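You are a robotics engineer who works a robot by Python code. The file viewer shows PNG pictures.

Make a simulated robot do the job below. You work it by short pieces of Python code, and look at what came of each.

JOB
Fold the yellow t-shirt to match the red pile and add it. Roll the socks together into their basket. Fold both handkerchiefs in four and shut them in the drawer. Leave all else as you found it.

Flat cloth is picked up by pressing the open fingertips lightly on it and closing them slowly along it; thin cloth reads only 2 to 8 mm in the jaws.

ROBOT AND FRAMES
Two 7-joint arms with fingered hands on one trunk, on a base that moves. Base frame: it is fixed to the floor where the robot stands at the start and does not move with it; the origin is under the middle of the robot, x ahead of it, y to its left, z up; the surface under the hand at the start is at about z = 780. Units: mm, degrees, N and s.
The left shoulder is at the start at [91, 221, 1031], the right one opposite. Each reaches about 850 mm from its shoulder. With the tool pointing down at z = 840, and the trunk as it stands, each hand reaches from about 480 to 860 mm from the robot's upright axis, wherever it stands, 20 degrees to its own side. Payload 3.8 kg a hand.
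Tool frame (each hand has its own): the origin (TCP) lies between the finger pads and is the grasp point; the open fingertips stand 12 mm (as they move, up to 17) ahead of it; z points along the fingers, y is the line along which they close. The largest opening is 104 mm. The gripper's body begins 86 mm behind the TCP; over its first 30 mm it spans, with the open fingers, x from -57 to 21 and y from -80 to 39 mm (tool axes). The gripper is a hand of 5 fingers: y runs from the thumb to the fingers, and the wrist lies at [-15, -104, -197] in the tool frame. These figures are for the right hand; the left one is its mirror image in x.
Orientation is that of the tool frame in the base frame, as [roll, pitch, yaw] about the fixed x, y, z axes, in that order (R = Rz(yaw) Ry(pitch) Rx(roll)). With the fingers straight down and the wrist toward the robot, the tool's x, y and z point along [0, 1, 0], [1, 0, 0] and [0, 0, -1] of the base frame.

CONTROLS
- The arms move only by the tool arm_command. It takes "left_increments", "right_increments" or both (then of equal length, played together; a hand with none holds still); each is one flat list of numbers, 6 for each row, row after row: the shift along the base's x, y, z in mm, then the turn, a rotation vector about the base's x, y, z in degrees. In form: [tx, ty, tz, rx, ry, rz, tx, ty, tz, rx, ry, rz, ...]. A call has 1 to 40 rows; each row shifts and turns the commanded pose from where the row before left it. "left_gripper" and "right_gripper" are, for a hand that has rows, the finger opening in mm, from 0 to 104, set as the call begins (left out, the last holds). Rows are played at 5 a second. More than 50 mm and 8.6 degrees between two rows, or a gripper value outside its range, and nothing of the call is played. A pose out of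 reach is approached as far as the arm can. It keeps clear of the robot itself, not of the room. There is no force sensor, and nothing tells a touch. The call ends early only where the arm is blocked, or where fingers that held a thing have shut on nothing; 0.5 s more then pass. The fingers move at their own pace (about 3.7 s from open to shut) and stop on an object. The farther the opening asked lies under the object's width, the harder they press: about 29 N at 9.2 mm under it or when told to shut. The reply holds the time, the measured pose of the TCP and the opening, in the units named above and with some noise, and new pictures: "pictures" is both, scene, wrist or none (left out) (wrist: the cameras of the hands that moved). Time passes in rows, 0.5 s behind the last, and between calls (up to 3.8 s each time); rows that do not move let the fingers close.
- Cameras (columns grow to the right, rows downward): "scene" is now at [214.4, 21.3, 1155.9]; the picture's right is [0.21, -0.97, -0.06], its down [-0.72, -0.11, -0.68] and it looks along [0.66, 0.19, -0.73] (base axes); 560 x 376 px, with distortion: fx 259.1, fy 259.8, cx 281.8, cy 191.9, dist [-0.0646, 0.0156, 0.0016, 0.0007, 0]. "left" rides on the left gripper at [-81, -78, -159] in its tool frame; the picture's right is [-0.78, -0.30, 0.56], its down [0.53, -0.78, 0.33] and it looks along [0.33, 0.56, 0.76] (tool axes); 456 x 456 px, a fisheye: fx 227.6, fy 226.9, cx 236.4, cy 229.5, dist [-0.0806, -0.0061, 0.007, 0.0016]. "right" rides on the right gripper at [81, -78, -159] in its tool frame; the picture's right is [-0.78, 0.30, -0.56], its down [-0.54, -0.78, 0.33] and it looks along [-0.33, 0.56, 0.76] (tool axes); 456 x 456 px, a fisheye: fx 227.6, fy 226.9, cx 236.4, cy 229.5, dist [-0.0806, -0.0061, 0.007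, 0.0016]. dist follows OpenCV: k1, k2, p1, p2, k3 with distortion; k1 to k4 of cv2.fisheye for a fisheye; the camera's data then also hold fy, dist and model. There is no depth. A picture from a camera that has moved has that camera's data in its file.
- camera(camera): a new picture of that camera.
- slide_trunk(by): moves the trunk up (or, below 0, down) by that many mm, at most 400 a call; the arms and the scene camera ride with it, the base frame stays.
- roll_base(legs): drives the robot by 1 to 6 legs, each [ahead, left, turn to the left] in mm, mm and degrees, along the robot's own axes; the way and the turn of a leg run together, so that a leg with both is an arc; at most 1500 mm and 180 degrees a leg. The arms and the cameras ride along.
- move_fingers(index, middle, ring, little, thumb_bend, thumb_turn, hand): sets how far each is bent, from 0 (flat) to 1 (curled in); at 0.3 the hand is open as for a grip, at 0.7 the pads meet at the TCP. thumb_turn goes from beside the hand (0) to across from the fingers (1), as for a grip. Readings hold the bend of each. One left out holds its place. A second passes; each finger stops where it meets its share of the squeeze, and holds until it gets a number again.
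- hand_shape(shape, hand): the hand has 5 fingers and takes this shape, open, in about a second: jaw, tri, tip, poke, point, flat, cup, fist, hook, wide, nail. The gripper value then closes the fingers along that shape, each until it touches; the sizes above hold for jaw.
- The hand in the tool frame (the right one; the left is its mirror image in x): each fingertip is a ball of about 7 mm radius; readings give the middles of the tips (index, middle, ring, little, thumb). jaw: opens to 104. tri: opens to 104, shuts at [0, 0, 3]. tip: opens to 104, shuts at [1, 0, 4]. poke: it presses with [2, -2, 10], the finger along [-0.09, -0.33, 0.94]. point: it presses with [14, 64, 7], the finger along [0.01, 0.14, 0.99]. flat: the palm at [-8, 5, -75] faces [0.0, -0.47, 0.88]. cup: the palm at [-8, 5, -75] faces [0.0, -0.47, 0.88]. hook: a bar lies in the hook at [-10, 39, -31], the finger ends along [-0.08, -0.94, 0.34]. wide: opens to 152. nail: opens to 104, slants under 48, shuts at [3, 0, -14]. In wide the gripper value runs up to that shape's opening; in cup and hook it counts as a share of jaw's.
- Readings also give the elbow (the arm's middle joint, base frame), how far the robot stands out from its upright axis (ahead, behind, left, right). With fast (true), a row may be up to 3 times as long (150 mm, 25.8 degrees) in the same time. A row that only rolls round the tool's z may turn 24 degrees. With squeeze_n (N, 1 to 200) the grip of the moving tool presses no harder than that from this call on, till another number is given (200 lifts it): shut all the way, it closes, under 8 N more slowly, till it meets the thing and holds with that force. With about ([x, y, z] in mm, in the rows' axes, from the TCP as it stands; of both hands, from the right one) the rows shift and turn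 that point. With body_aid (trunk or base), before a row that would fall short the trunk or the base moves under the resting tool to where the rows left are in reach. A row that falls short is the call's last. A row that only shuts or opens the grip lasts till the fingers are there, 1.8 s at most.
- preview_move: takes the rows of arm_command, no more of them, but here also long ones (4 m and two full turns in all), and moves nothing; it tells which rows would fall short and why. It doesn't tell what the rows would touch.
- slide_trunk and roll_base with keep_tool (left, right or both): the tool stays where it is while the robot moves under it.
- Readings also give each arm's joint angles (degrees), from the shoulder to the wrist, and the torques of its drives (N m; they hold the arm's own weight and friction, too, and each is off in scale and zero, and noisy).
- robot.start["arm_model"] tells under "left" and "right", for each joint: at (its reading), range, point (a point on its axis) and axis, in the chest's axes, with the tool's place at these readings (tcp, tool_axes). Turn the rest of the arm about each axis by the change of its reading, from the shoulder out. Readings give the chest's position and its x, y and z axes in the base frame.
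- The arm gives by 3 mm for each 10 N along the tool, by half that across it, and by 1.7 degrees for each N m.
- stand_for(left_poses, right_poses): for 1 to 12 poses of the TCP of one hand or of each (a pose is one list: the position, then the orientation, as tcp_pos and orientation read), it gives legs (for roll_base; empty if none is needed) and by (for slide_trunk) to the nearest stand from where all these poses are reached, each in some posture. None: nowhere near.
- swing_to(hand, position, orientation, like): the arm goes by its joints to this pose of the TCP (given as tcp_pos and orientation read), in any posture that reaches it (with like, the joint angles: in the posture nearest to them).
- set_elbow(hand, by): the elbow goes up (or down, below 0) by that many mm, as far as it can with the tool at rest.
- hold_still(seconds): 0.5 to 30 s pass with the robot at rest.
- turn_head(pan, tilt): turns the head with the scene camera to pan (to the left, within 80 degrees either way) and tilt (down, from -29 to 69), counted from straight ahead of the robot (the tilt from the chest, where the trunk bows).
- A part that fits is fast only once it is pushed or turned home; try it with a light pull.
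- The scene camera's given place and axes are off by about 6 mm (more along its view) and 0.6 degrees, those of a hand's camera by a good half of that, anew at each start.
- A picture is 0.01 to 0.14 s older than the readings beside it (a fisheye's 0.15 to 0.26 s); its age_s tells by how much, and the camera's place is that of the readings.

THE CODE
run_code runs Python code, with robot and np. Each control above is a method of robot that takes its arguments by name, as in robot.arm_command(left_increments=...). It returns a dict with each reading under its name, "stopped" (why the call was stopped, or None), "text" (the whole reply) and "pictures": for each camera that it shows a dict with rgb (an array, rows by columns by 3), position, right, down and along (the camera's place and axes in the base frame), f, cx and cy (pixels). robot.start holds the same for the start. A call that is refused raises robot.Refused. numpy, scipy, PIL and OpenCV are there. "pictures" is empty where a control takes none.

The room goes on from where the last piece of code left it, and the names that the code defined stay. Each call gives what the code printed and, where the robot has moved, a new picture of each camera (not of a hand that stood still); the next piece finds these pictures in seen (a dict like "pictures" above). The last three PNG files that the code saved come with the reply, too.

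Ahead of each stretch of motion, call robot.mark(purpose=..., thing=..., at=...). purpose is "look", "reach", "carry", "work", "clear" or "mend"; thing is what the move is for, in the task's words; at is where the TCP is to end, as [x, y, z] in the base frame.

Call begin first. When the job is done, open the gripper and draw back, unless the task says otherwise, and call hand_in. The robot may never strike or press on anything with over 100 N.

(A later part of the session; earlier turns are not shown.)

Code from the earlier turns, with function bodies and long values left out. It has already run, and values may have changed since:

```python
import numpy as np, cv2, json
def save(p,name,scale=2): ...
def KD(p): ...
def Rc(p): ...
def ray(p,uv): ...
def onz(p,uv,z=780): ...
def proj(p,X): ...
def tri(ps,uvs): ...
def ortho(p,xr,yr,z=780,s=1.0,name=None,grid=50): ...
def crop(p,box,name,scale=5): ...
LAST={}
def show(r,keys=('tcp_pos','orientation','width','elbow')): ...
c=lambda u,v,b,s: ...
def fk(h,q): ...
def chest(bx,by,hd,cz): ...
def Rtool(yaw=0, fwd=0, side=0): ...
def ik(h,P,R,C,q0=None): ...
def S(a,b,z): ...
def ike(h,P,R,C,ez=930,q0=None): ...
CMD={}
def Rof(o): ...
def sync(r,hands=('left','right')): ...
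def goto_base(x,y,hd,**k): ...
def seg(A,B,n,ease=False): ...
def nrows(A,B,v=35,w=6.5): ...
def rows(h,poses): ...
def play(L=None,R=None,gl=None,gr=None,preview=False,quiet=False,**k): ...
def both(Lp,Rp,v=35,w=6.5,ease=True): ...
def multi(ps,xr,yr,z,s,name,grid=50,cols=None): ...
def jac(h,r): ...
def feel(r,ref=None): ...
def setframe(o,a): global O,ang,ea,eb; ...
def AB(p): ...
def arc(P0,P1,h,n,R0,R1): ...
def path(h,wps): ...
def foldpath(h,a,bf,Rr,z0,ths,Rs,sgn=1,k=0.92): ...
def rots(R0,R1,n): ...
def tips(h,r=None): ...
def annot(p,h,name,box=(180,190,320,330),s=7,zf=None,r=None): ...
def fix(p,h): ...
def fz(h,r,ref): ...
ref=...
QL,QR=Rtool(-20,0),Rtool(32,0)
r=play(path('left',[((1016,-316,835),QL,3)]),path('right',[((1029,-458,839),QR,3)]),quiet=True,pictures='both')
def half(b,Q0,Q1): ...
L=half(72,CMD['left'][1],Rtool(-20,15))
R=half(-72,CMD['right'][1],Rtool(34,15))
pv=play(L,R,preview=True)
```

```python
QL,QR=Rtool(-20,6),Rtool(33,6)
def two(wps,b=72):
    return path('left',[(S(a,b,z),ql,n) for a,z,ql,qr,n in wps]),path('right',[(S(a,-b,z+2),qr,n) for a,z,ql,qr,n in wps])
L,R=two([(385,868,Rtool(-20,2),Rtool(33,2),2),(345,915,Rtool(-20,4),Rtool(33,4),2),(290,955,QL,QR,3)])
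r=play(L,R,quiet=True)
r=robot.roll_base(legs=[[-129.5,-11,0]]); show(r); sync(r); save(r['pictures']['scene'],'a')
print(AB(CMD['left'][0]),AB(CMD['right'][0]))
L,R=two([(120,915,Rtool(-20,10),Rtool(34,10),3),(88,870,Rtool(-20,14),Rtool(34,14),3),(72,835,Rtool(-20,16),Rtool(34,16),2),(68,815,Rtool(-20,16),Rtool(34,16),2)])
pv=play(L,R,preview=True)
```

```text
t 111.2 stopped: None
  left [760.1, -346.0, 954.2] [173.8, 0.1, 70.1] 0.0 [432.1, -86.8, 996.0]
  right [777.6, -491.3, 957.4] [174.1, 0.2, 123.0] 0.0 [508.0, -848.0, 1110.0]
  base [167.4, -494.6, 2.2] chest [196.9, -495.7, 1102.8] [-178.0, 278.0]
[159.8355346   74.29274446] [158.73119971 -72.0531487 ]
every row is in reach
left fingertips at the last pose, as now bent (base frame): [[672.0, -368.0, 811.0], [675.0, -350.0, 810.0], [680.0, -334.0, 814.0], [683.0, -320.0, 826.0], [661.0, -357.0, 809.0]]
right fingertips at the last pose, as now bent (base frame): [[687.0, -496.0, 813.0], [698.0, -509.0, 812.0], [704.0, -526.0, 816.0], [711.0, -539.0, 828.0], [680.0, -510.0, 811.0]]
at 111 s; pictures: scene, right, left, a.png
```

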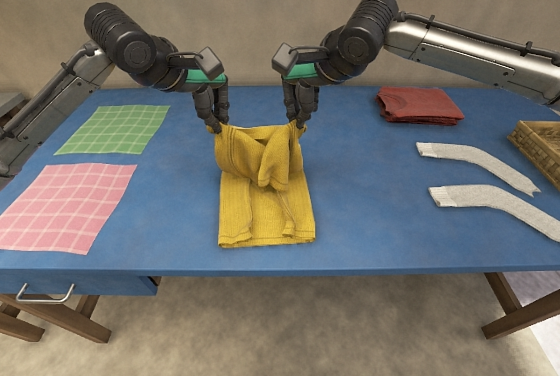

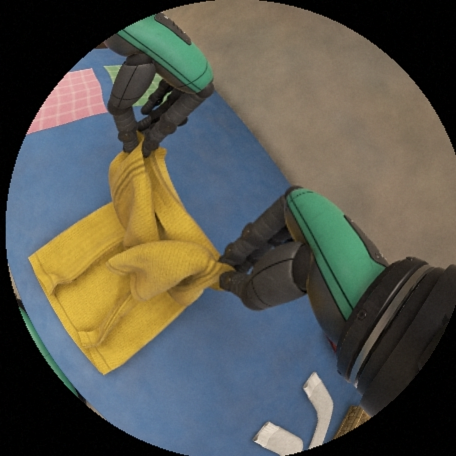

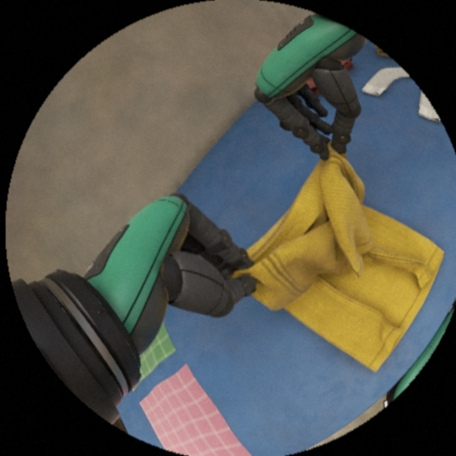

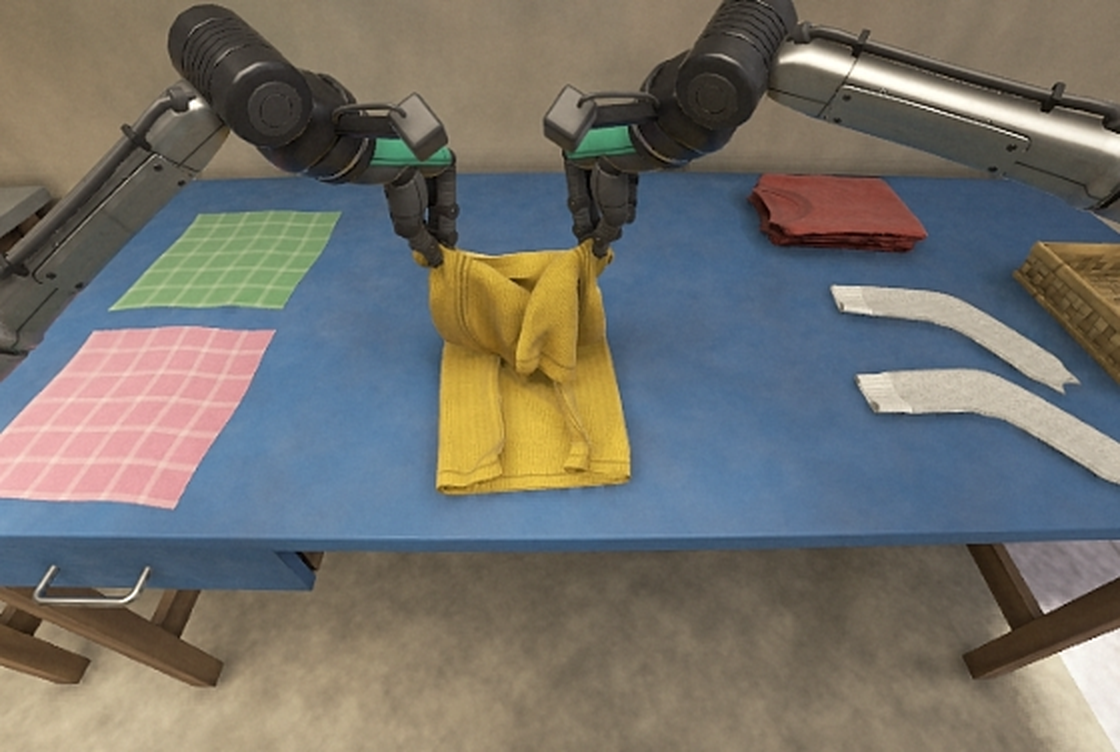

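```python
print(onz(seen['scene'],[[218.5,246.5],[315,241.5]],786).round())
L,R=two([(120,915,Rtool(-20,10),Rtool(34,10),3),(88,870,Rtool(-20,14),Rtool(34,14),3),(72,835,Rtool(-20,16),Rtool(34,16),2),(68,818,Rtool(-20,16),Rtool(34,16),2)],b=75)
r=play(L,R,pictures='both')
multi([r['pictures']['scene'],fix(r['pictures']['left'],'left'),fix(r['pictures']['right'],'right')],(540,920),(-600,-280),795,1.5,'m')
crop(r['pictures']['scene'],(190,140,350,270),'c',6)
```

```text
[[ 598. -356.  786.]
 [ 617. -541.  786.]]
t 113.9 stopped: None
  left [669.8, -357.3, 817.4] [164.0, 0.0, 70.0] 0.0 [322.2, -36.8, 949.0]
  right [688.7, -505.9, 819.7] [164.3, 0.0, 124.0] 0.0 [457.0, -910.0, 1032.0]
  base [167.9, -494.5, 2.2] chest [198.5, -495.4, 1103.0] [-178.0, 278.0]
at 114 s; pictures: scene, right, left, m.png, c.png
```

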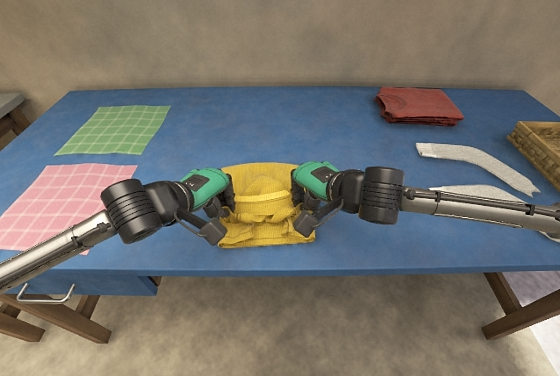

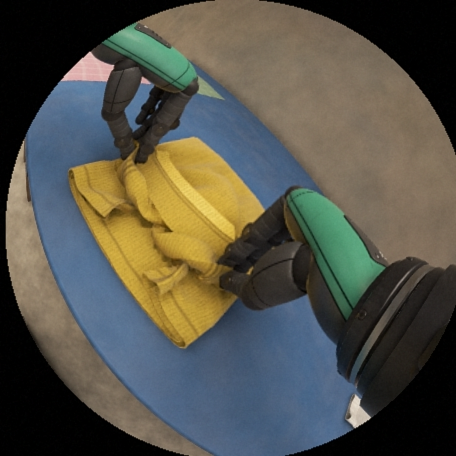

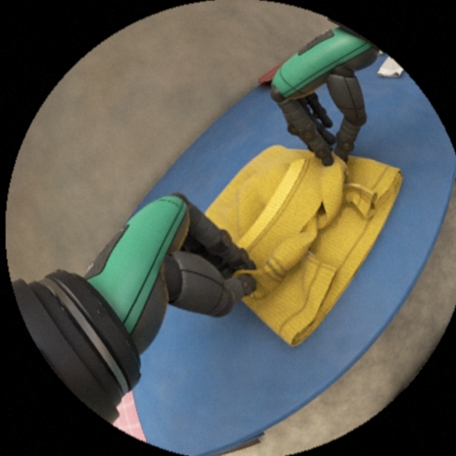

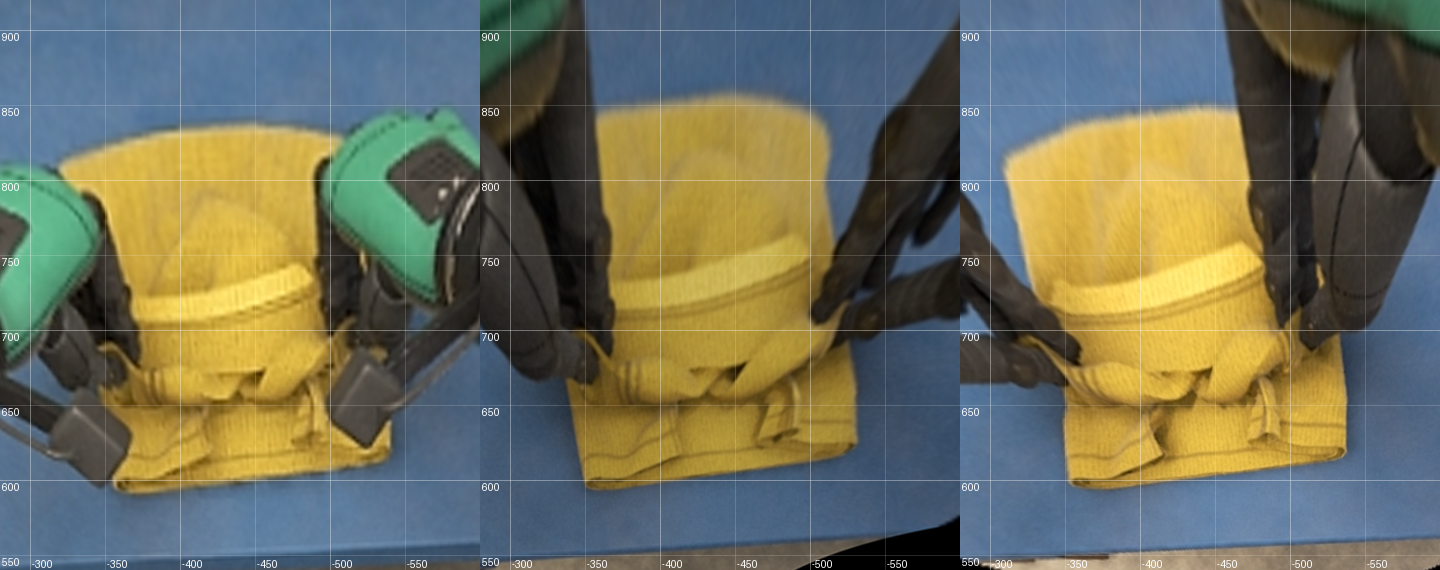

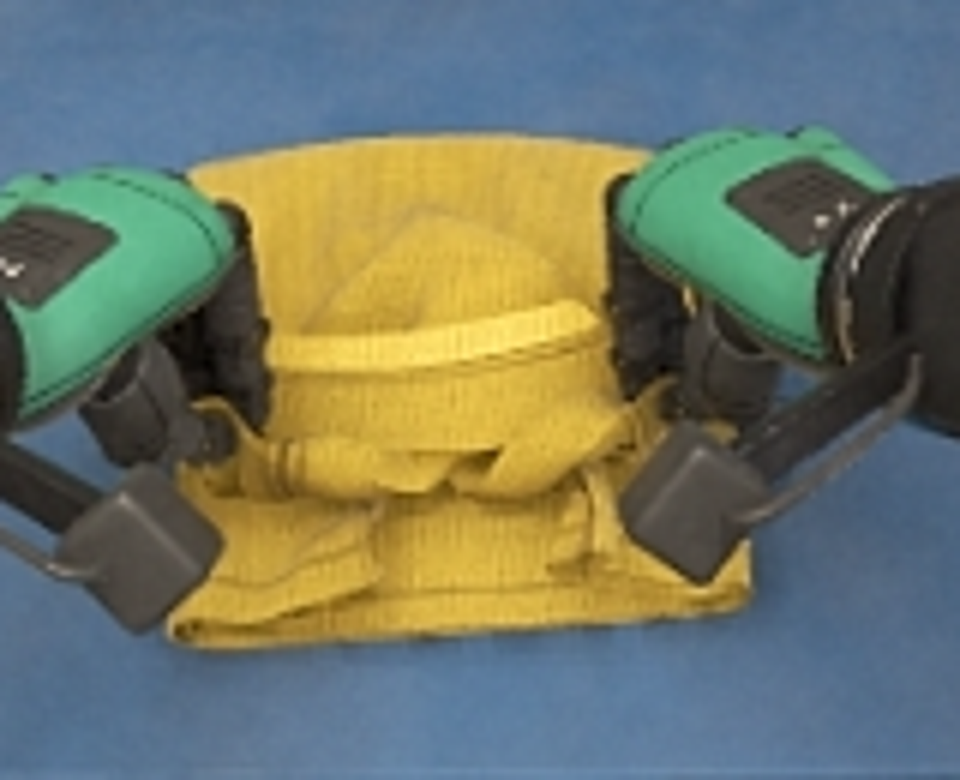

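```python
robot.mark(purpose='reach',thing='yellow t-shirt, collar',at=[725,-478,830])
L=path('left',[(S(66,75,819),Rtool(-20,12),2),(S(60,75,822),Rtool(-20,6),3),(S(66,72,850),Rtool(-25,0),2),(S(95,56,852),Rtool(-32,0),2)])
R=path('right',[(S(66,-75,821),Rtool(34,12),2),(S(60,-75,824),Rtool(34,6),3),(S(66,-72,852),Rtool(40,0),2),(S(100,-56,854),Rtool(46,0),2)])
pv=play(L,R,preview=True)
if 'every row' in pv['text']:
    r=play(L,R,gl=26,gr=26,pictures='both')
    s8,l8,r8=r['pictures']['scene'],fix(r['pictures']['left'],'left'),fix(r['pictures']['right'],'right')
    multi([s8,l8,r8],(580,860),(-560,-310),805,2.0,'m',grid=20)
    crop(l8,(190,120,420,350),'c',4);crop(r8,(50,120,280,350),'c2',4)
```

```text
every row is in reach
left fingertips at the last pose, as now bent (base frame): [[698.0, -380.0, 847.0], [705.0, -363.0, 847.0], [714.0, -350.0, 851.0], [723.0, -338.0, 863.0], [690.0, -368.0, 849.0]]
right fingertips at the last pose, as now bent (base frame): [[714.0, -478.0, 849.0], [728.0, -488.0, 847.0], [738.0, -502.0, 853.0], [750.0, -511.0, 865.0], [711.0, -493.0, 851.0]]
t 116.3 stopped: None
  left [699.2, -372.6, 851.7] [-179.9, 0.0, 58.2] 25.8 [398.9, -75.1, 963.1]
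  right [718.2, -482.9, 853.6] [-179.8, 0.0, 135.8] 28.1 [502.0, -858.1, 1073.9]
  base [167.8, -494.5, 2.2] chest [198.3, -495.5, 1103.0] [-178.0, 278.0]
at 117 s; pictures: scene, right, left, m.png, c.png, c2.png
```

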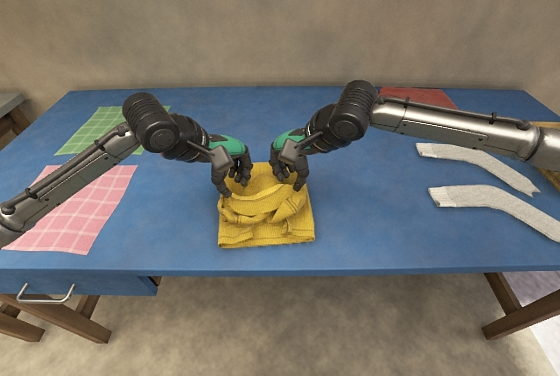

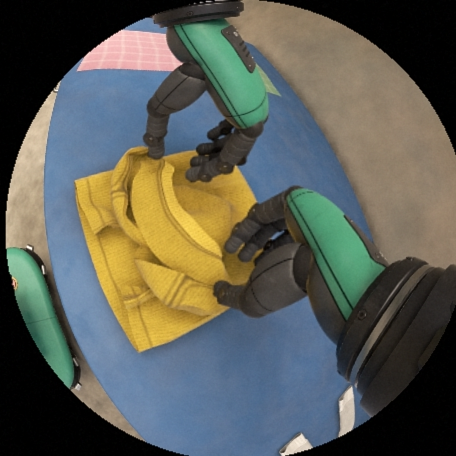

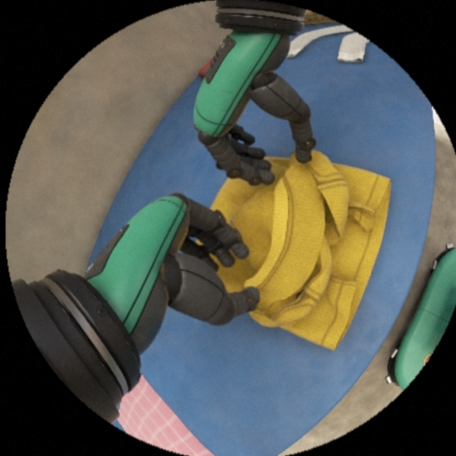

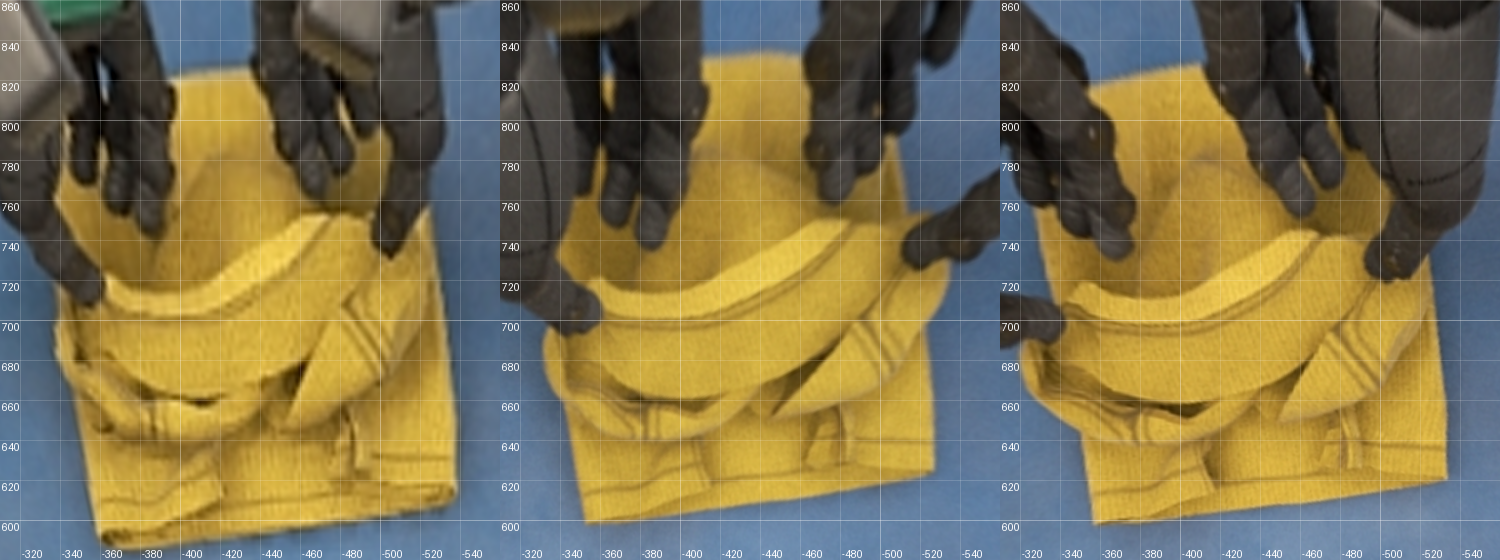

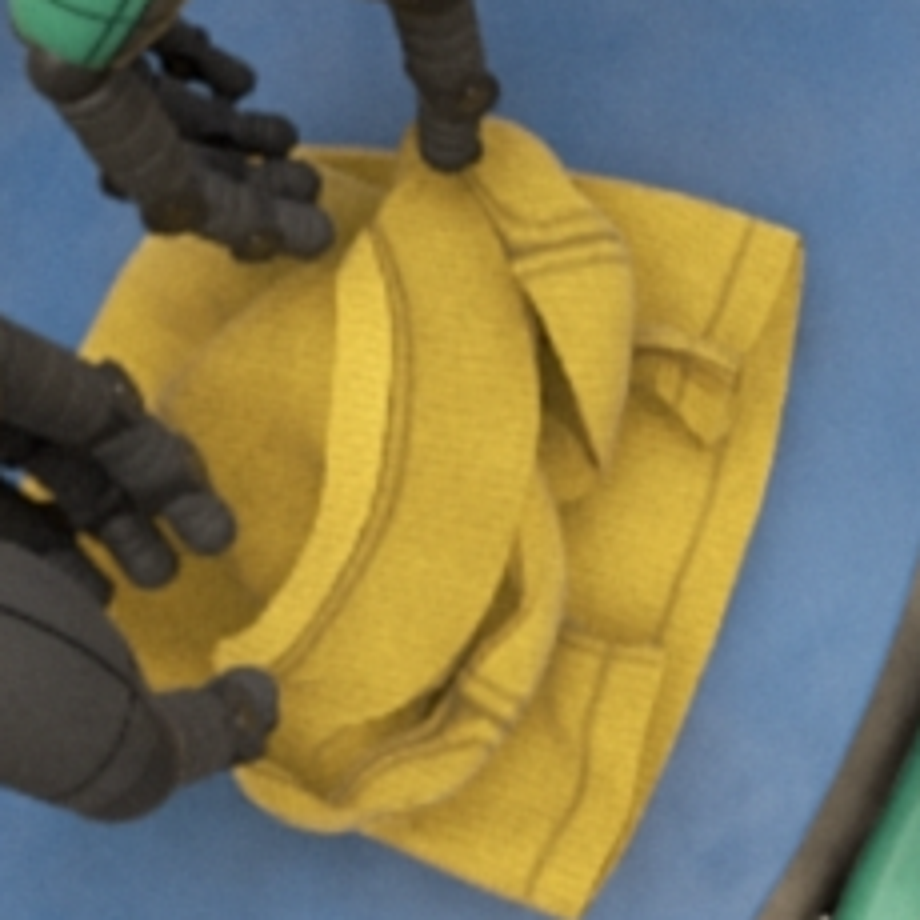

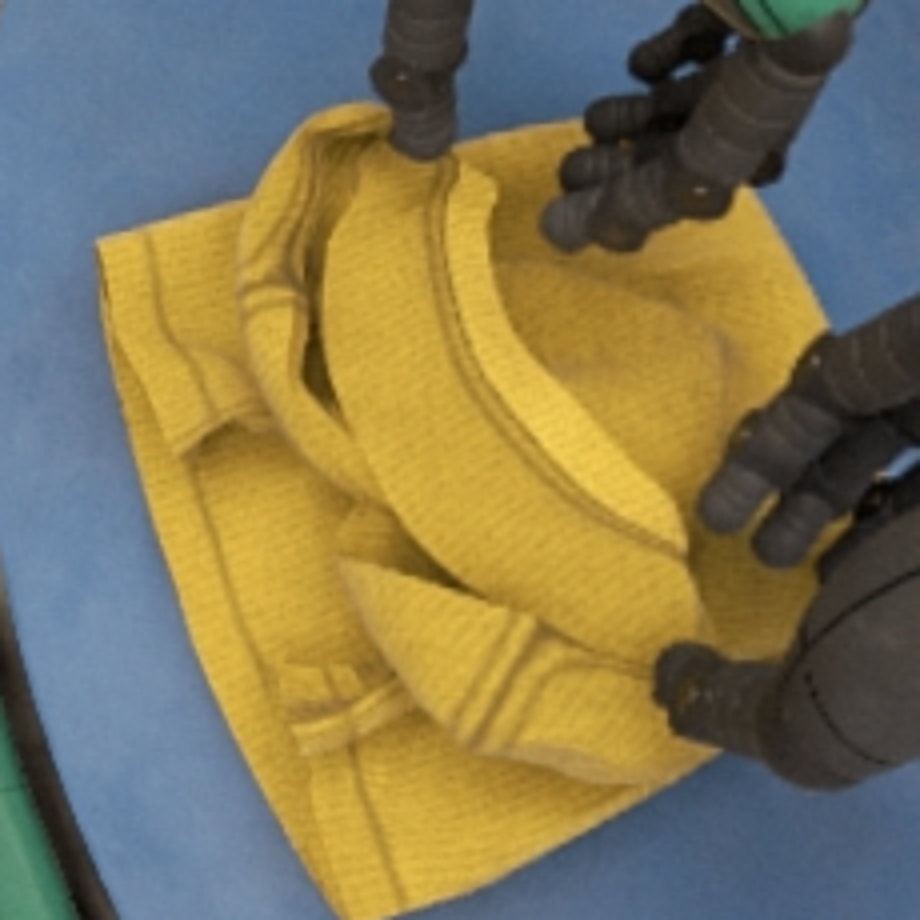

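```python
for nm,a,b in[('Ltip',(215,660),(495,190)),('Rbase',(375,228),(685,555)),('Rtip',(340,265),(675,510)),('sleeveR pt',(598,468),(340,562)),('Lseam',(460,680),(300,290)),('hemL',(580,918),(97,242)),('hemflapL',(660,650),(183,452)),('Rseam',(515,258),(538,620))]:
    X,e=tri([l8,r8],[c(*a,(190,120),4),c(*b,(50,120),4)]); print(nm,X.round(),e)
print(tips('left').round(),tips('right').round())
```

```text
Ltip [ 716. -357.  811.] [0.4, 0.4]
Rbase [ 720. -472.  839.] [0.2, 0.2]
Rtip [ 725. -460.  836.] [1.3, 1.3]
sleeveR pt [ 653. -448.  797.] [1.8, 1.8]
Lseam [ 651. -388.  821.] [0.7, 0.7]
hemL [ 598. -353.  798.] [0.4, 0.4]
hemflapL [ 617. -416.  801.] [0.7, 0.7]
Rseam [ 681. -476.  838.] [0.7, 0.7]
[[ 713. -389.  848.]
 [ 722. -374.  848.]
 [ 732. -359.  851.]
 [ 740. -349.  864.]
 [ 683. -361.  848.]] [[ 728. -464.  850.]
 [ 739. -476.  850.]
 [ 754. -488.  852.]
 [ 765. -496.  866.]
 [ 704. -498.  851.]]
at 117 s; pictures: none, as the robot has not moved
```

```python
robot.mark(purpose='reach',thing='yellow t-shirt, collar',at=[712,-442,822])
L=path('left',[((715,-290,870),Rtool(-25,0),5),((715,-290,870),Rtool(-25,0),3)])
R=path('right',[((713,-442,852),Rtool(20,0),5),((713,-442,823),Rtool(20,0),3)])
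r=play(L,R,gr=32,pictures='both')
l8,r8=fix(r['pictures']['left'],'left'),fix(r['pictures']['right'],'right')
crop(l8,(220,90,420,290),'c',5);annot(r8,'right','c2',(130,170,310,350),s=5)
```

```text
t 118.7 stopped: None
  left [716.7, -289.8, 869.4] [179.9, 0.1, 64.7] 25.8 [372.2, -42.9, 982.0]
  right [713.7, -441.0, 821.7] [-179.8, -0.3, 110.2] 32.8 [525.1, -804.0, 1062.3]
  base [167.9, -494.5, 2.2] chest [199.0, -495.4, 1102.4] [-178.0, 278.0]
at 119 s; pictures: scene, right, left, c.png, c2.png
```

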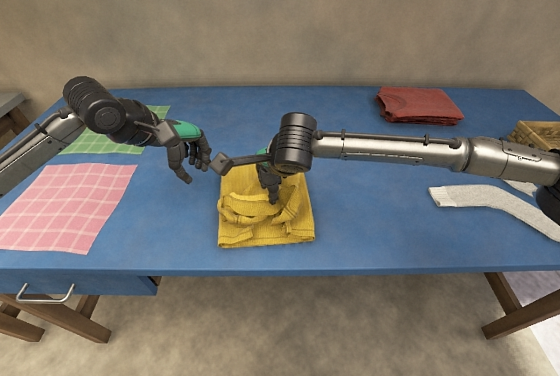

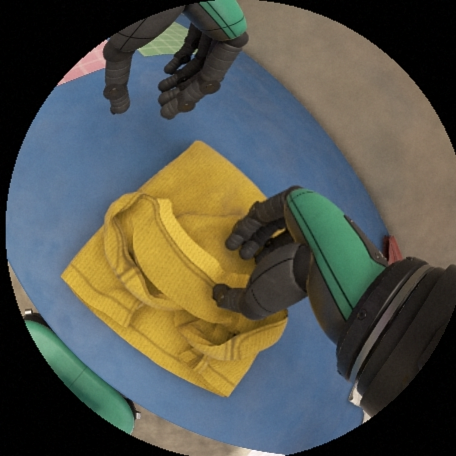

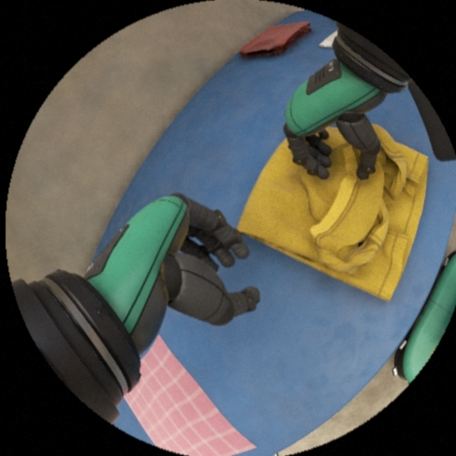

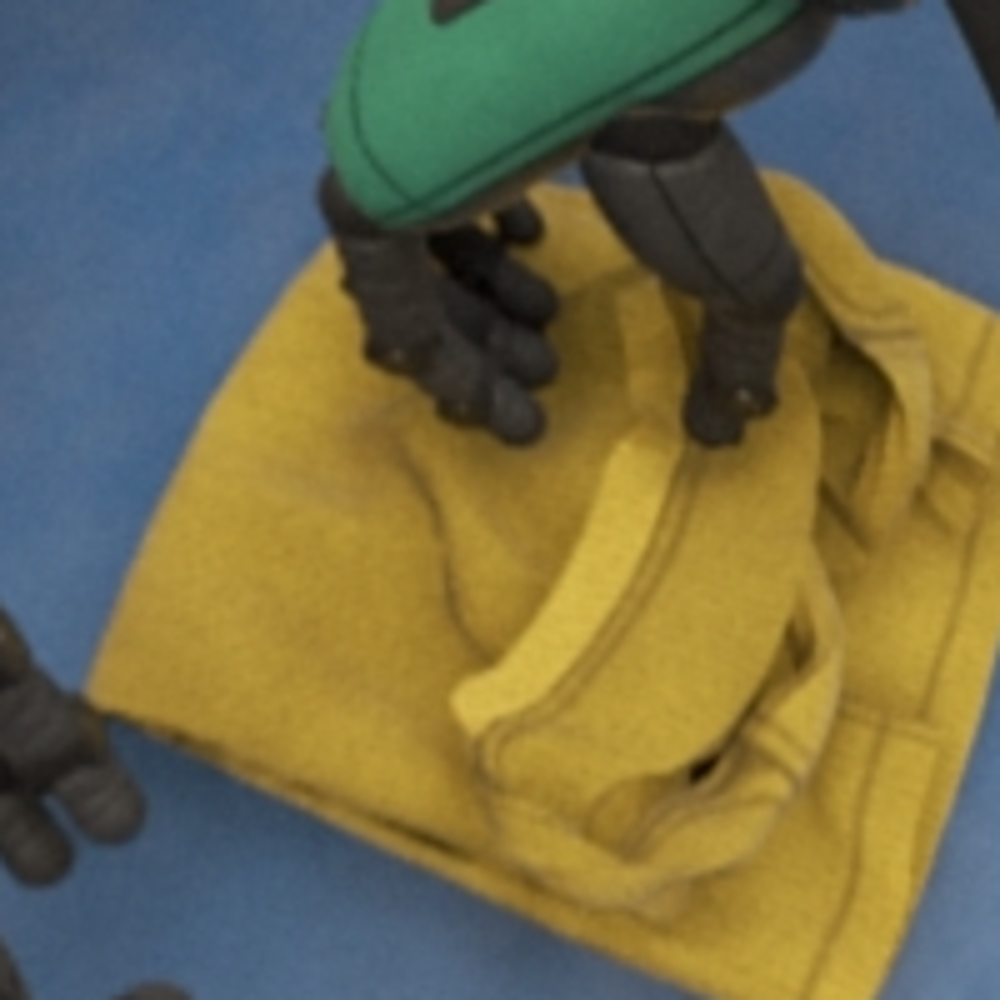

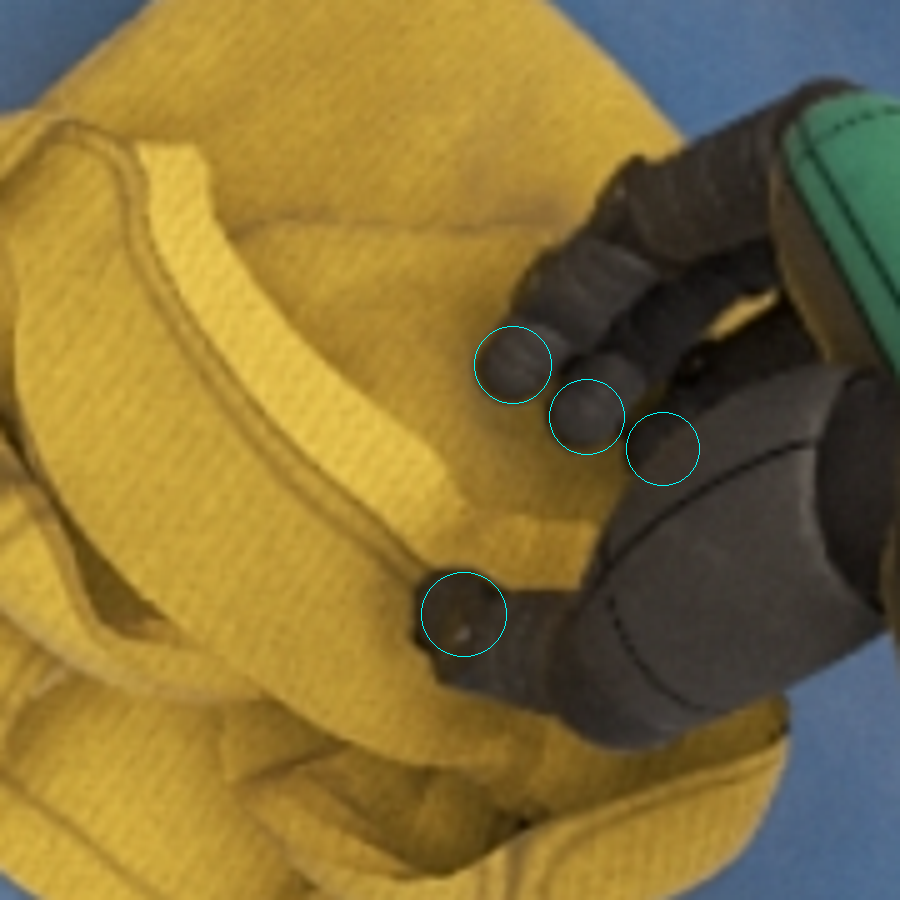

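```python
robot.mark(purpose='work',thing='yellow t-shirt, turn the collar out flat',at=S(0,-10,812).tolist())
R=path('right',[((711,-443,820),Rtool(20,-9),2),((702,-446,821),Rtool(20,-9),6)])
r=play(None,R,gr=0,quiet=True); print(r['right_fingertips'])
r=play(None,path('right',[((685,-448,850),Rtool(20,0),3)]),quiet=True,pictures='wrist')
l8,r8=robot.camera(camera='left')['pictures']['left'],fix(r['pictures']['right'],'right')
crop(l8,(230,90,430,290),'c',5);annot(r8,'right','c2',(90,170,310,390),s=4)
```

```text
[[6.6, 5.0, 4.8], [-7.9, 6.5, 6.2], [-28.2, -0.8, 0.7], [-41.8, 1.9, -12.0], [1.4, -8.6, 5.1]]
at 124 s; pictures: scene, right, c.png, c2.png
```

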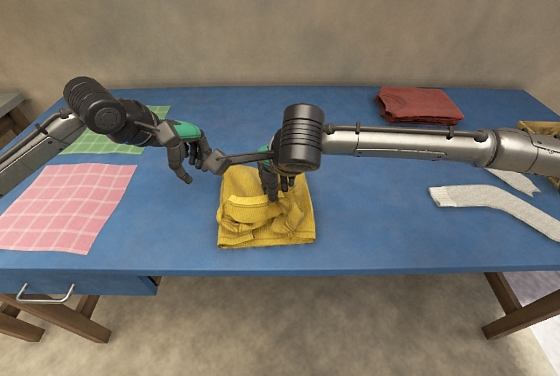

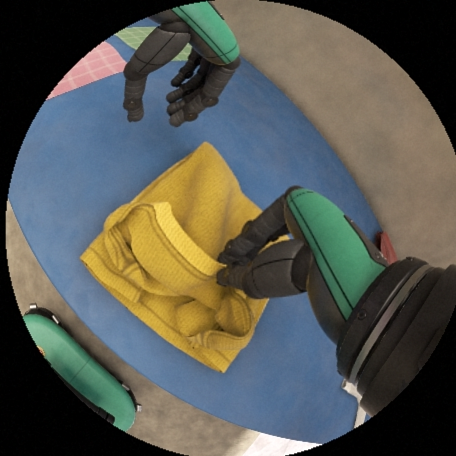

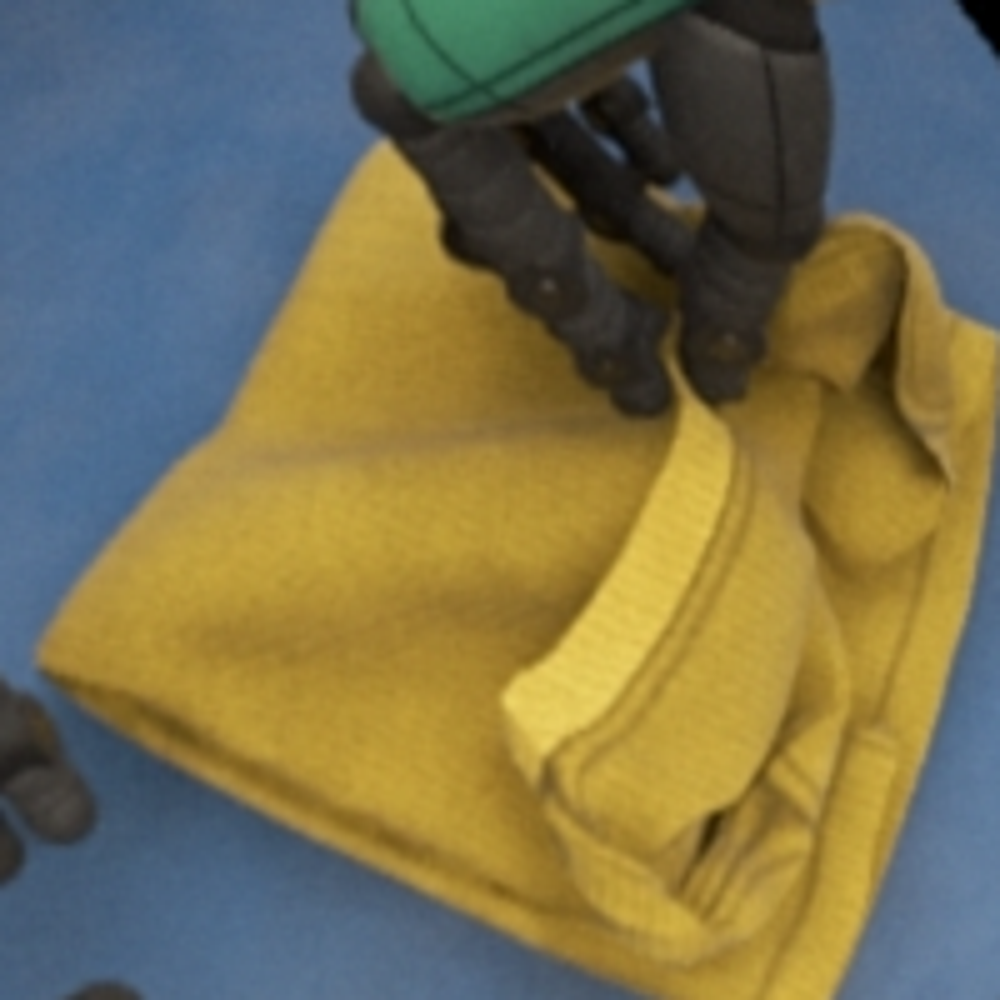

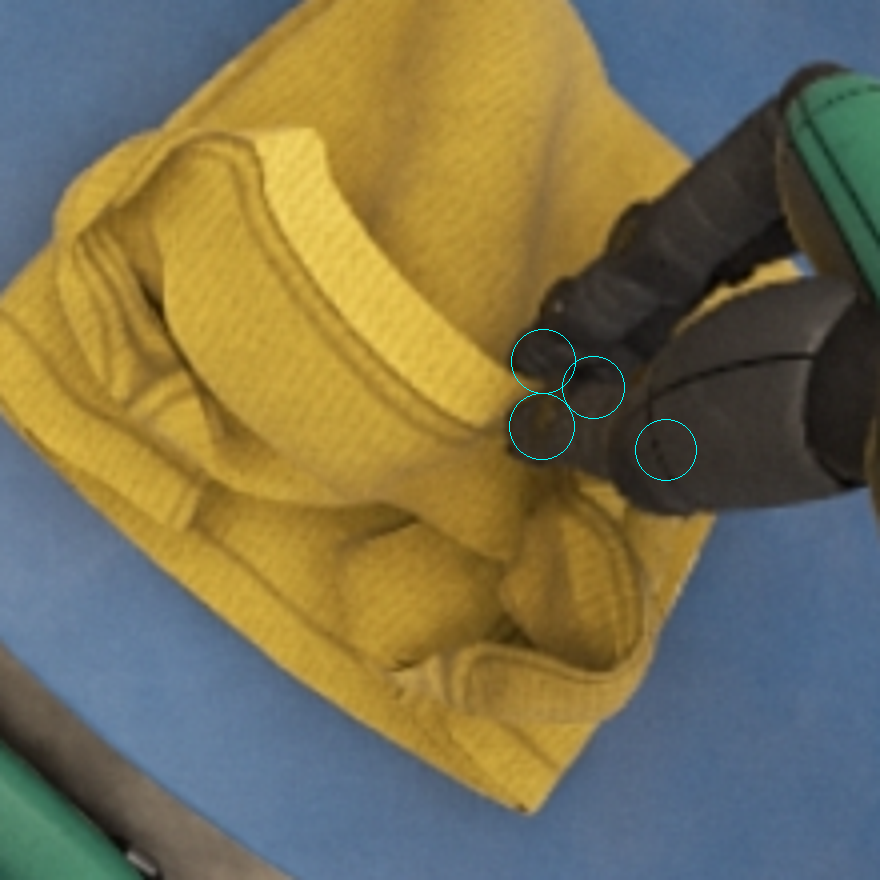

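```python
robot.mark(purpose='mend',thing='yellow t-shirt, collar',at=[680,-448,848])
r=play(None,path('right',[((683,-448,848),Rtool(20,0),4)]),gr=16,quiet=True,pictures='wrist')
l8,r8=robot.camera(camera='left')['pictures']['left'],fix(r['pictures']['right'],'right')
crop(l8,(230,90,430,290),'c',5);annot(r8,'right','c2',(90,170,310,390),s=4)
```

```text
at 126 s; pictures: scene, right, c.png, c2.png
```

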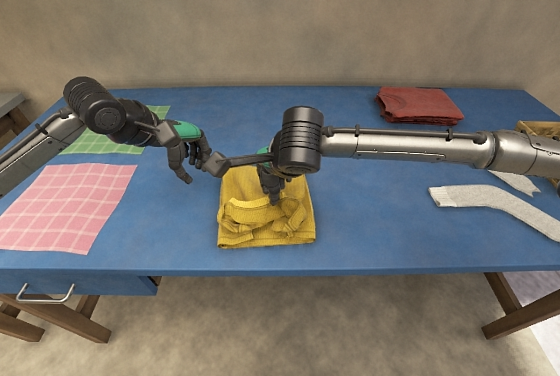

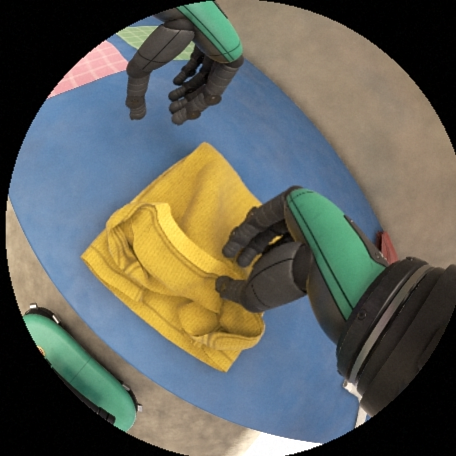

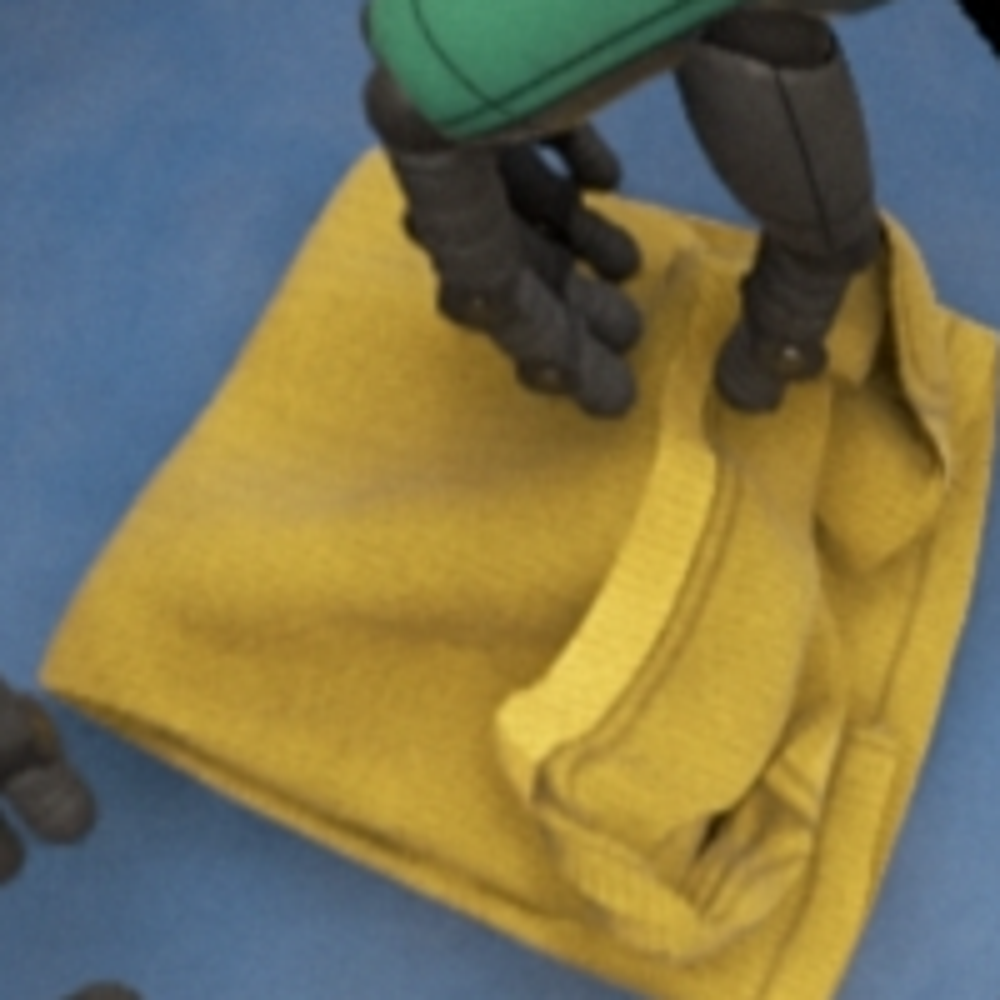

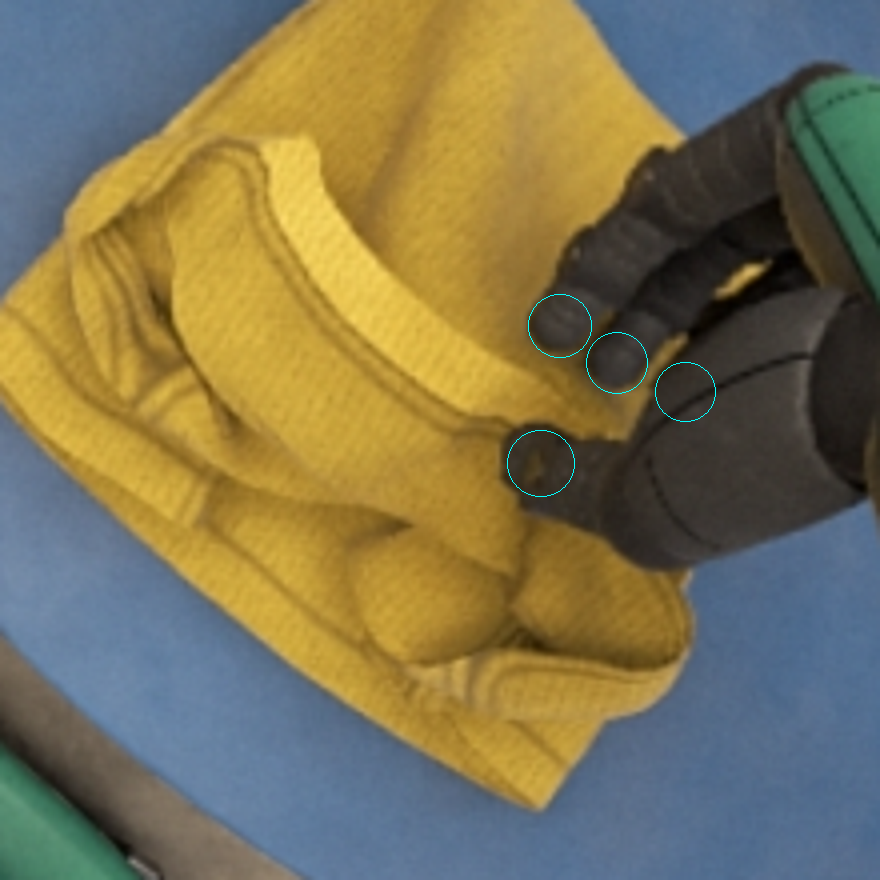

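```python
l8=fix(l8,'left')
def epi(p1,uv,p2,curve):
    best=None; curve=np.array(curve,float)
    for i in range(len(curve)-1):
        for t in np.linspace(0,1,20):
            X,e=tri([p1,p2],[uv,curve[i]*(1-t)+curve[i+1]*t]); d=np.linalg.norm(proj(p1,X)[0]-uv)
            if best is None or d<best[0]: best=(d,X)
    return best[1].round(),round(best[0],2)
cl=lambda u,v:c(u,v,(230,90),5); cr=lambda u,v:c(u,v,(90,170),4)
edgeL=[cl(*x) for x in[(500,700),(540,680),(590,600),(630,520),(655,460),(668,380),(680,290)]]
for x in[(325,190),(360,245),(410,305),(470,345),(530,375)]: print(x,epi(r8,cr(*x),l8,edgeL))
for nm,a,b in[('Ltip',(498,715),(303,137)),('Lbase',(535,795),(258,142)),('hem flap',(892,742),(205,525)),('foldL',(42,680),(463,-105)),('hemR',(990,335),(545,808))]:
    print(nm,tri([l8,r8],[cl(*a),cr(*b)]))
multi([seen['scene'],l8,r8],(580,860),(-560,-310),820,2.0,'m',grid=20)
```

```text
(325, 190) (array([ 689., -379.,  813.]), np.float64(0.71))
(360, 245) (array([ 696., -394.,  794.]), np.float64(0.05))
(410, 305) (array([ 697., -415.,  792.]), np.float64(0.03))
(470, 345) (array([ 691., -431.,  814.]), np.float64(0.02))
(530, 375) (array([ 691., -444.,  826.]), np.float64(0.05))
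Ltip (array([ 689.36557873, -366.64153407,  820.68517999]), [1.1, 1.1])
Lbase (array([ 677.3089744 , -359.45979092,  817.8476624 ]), [2.1, 2.1])
hem flap (array([ 616.07131444, -420.86539043,  779.22314474]), [0.7, 0.7])
foldL (array([ 823.34021442, -316.49497984,  784.05714494]), [0.1, 0.1])
hemR (array([ 627.80320058, -571.93980813,  746.99299153]), [1.7, 1.7])
at 126 s; pictures: m.png
```

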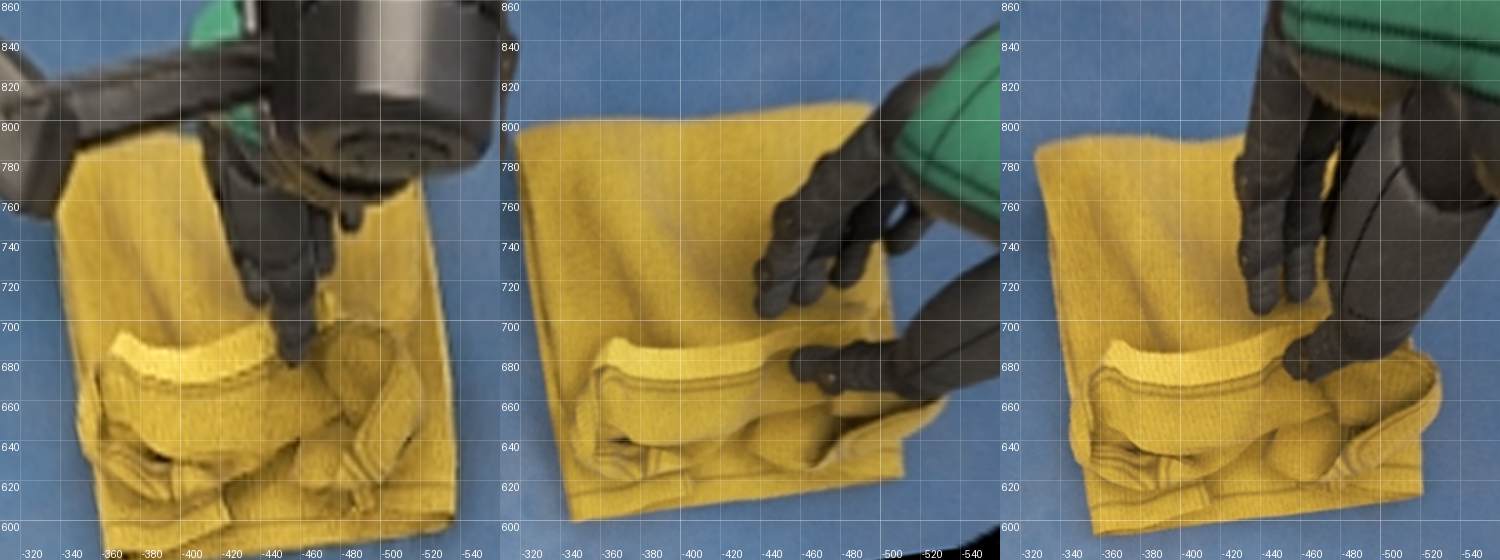

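```python
robot.mark(purpose='work',thing='yellow t-shirt, turn the collar out flat',at=[595,-425,815])
L=path('left',[((715,-245,875),Rtool(-25,0),4)])
R=path('right',[((683,-412,848),Rtool(12,-12),3),((682,-410,831),Rtool(10,-15),3)])
r=play(L,R,gr=30,quiet=True,pictures='wrist')
annot(fix(r['pictures']['right'],'right'),'right','c2',(130,170,310,350),s=5); crop(r['pictures']['left'],(240,70,400,230),'c',6)
```

```text
at 128 s; pictures: scene, right, left, c2.png, c.png
```

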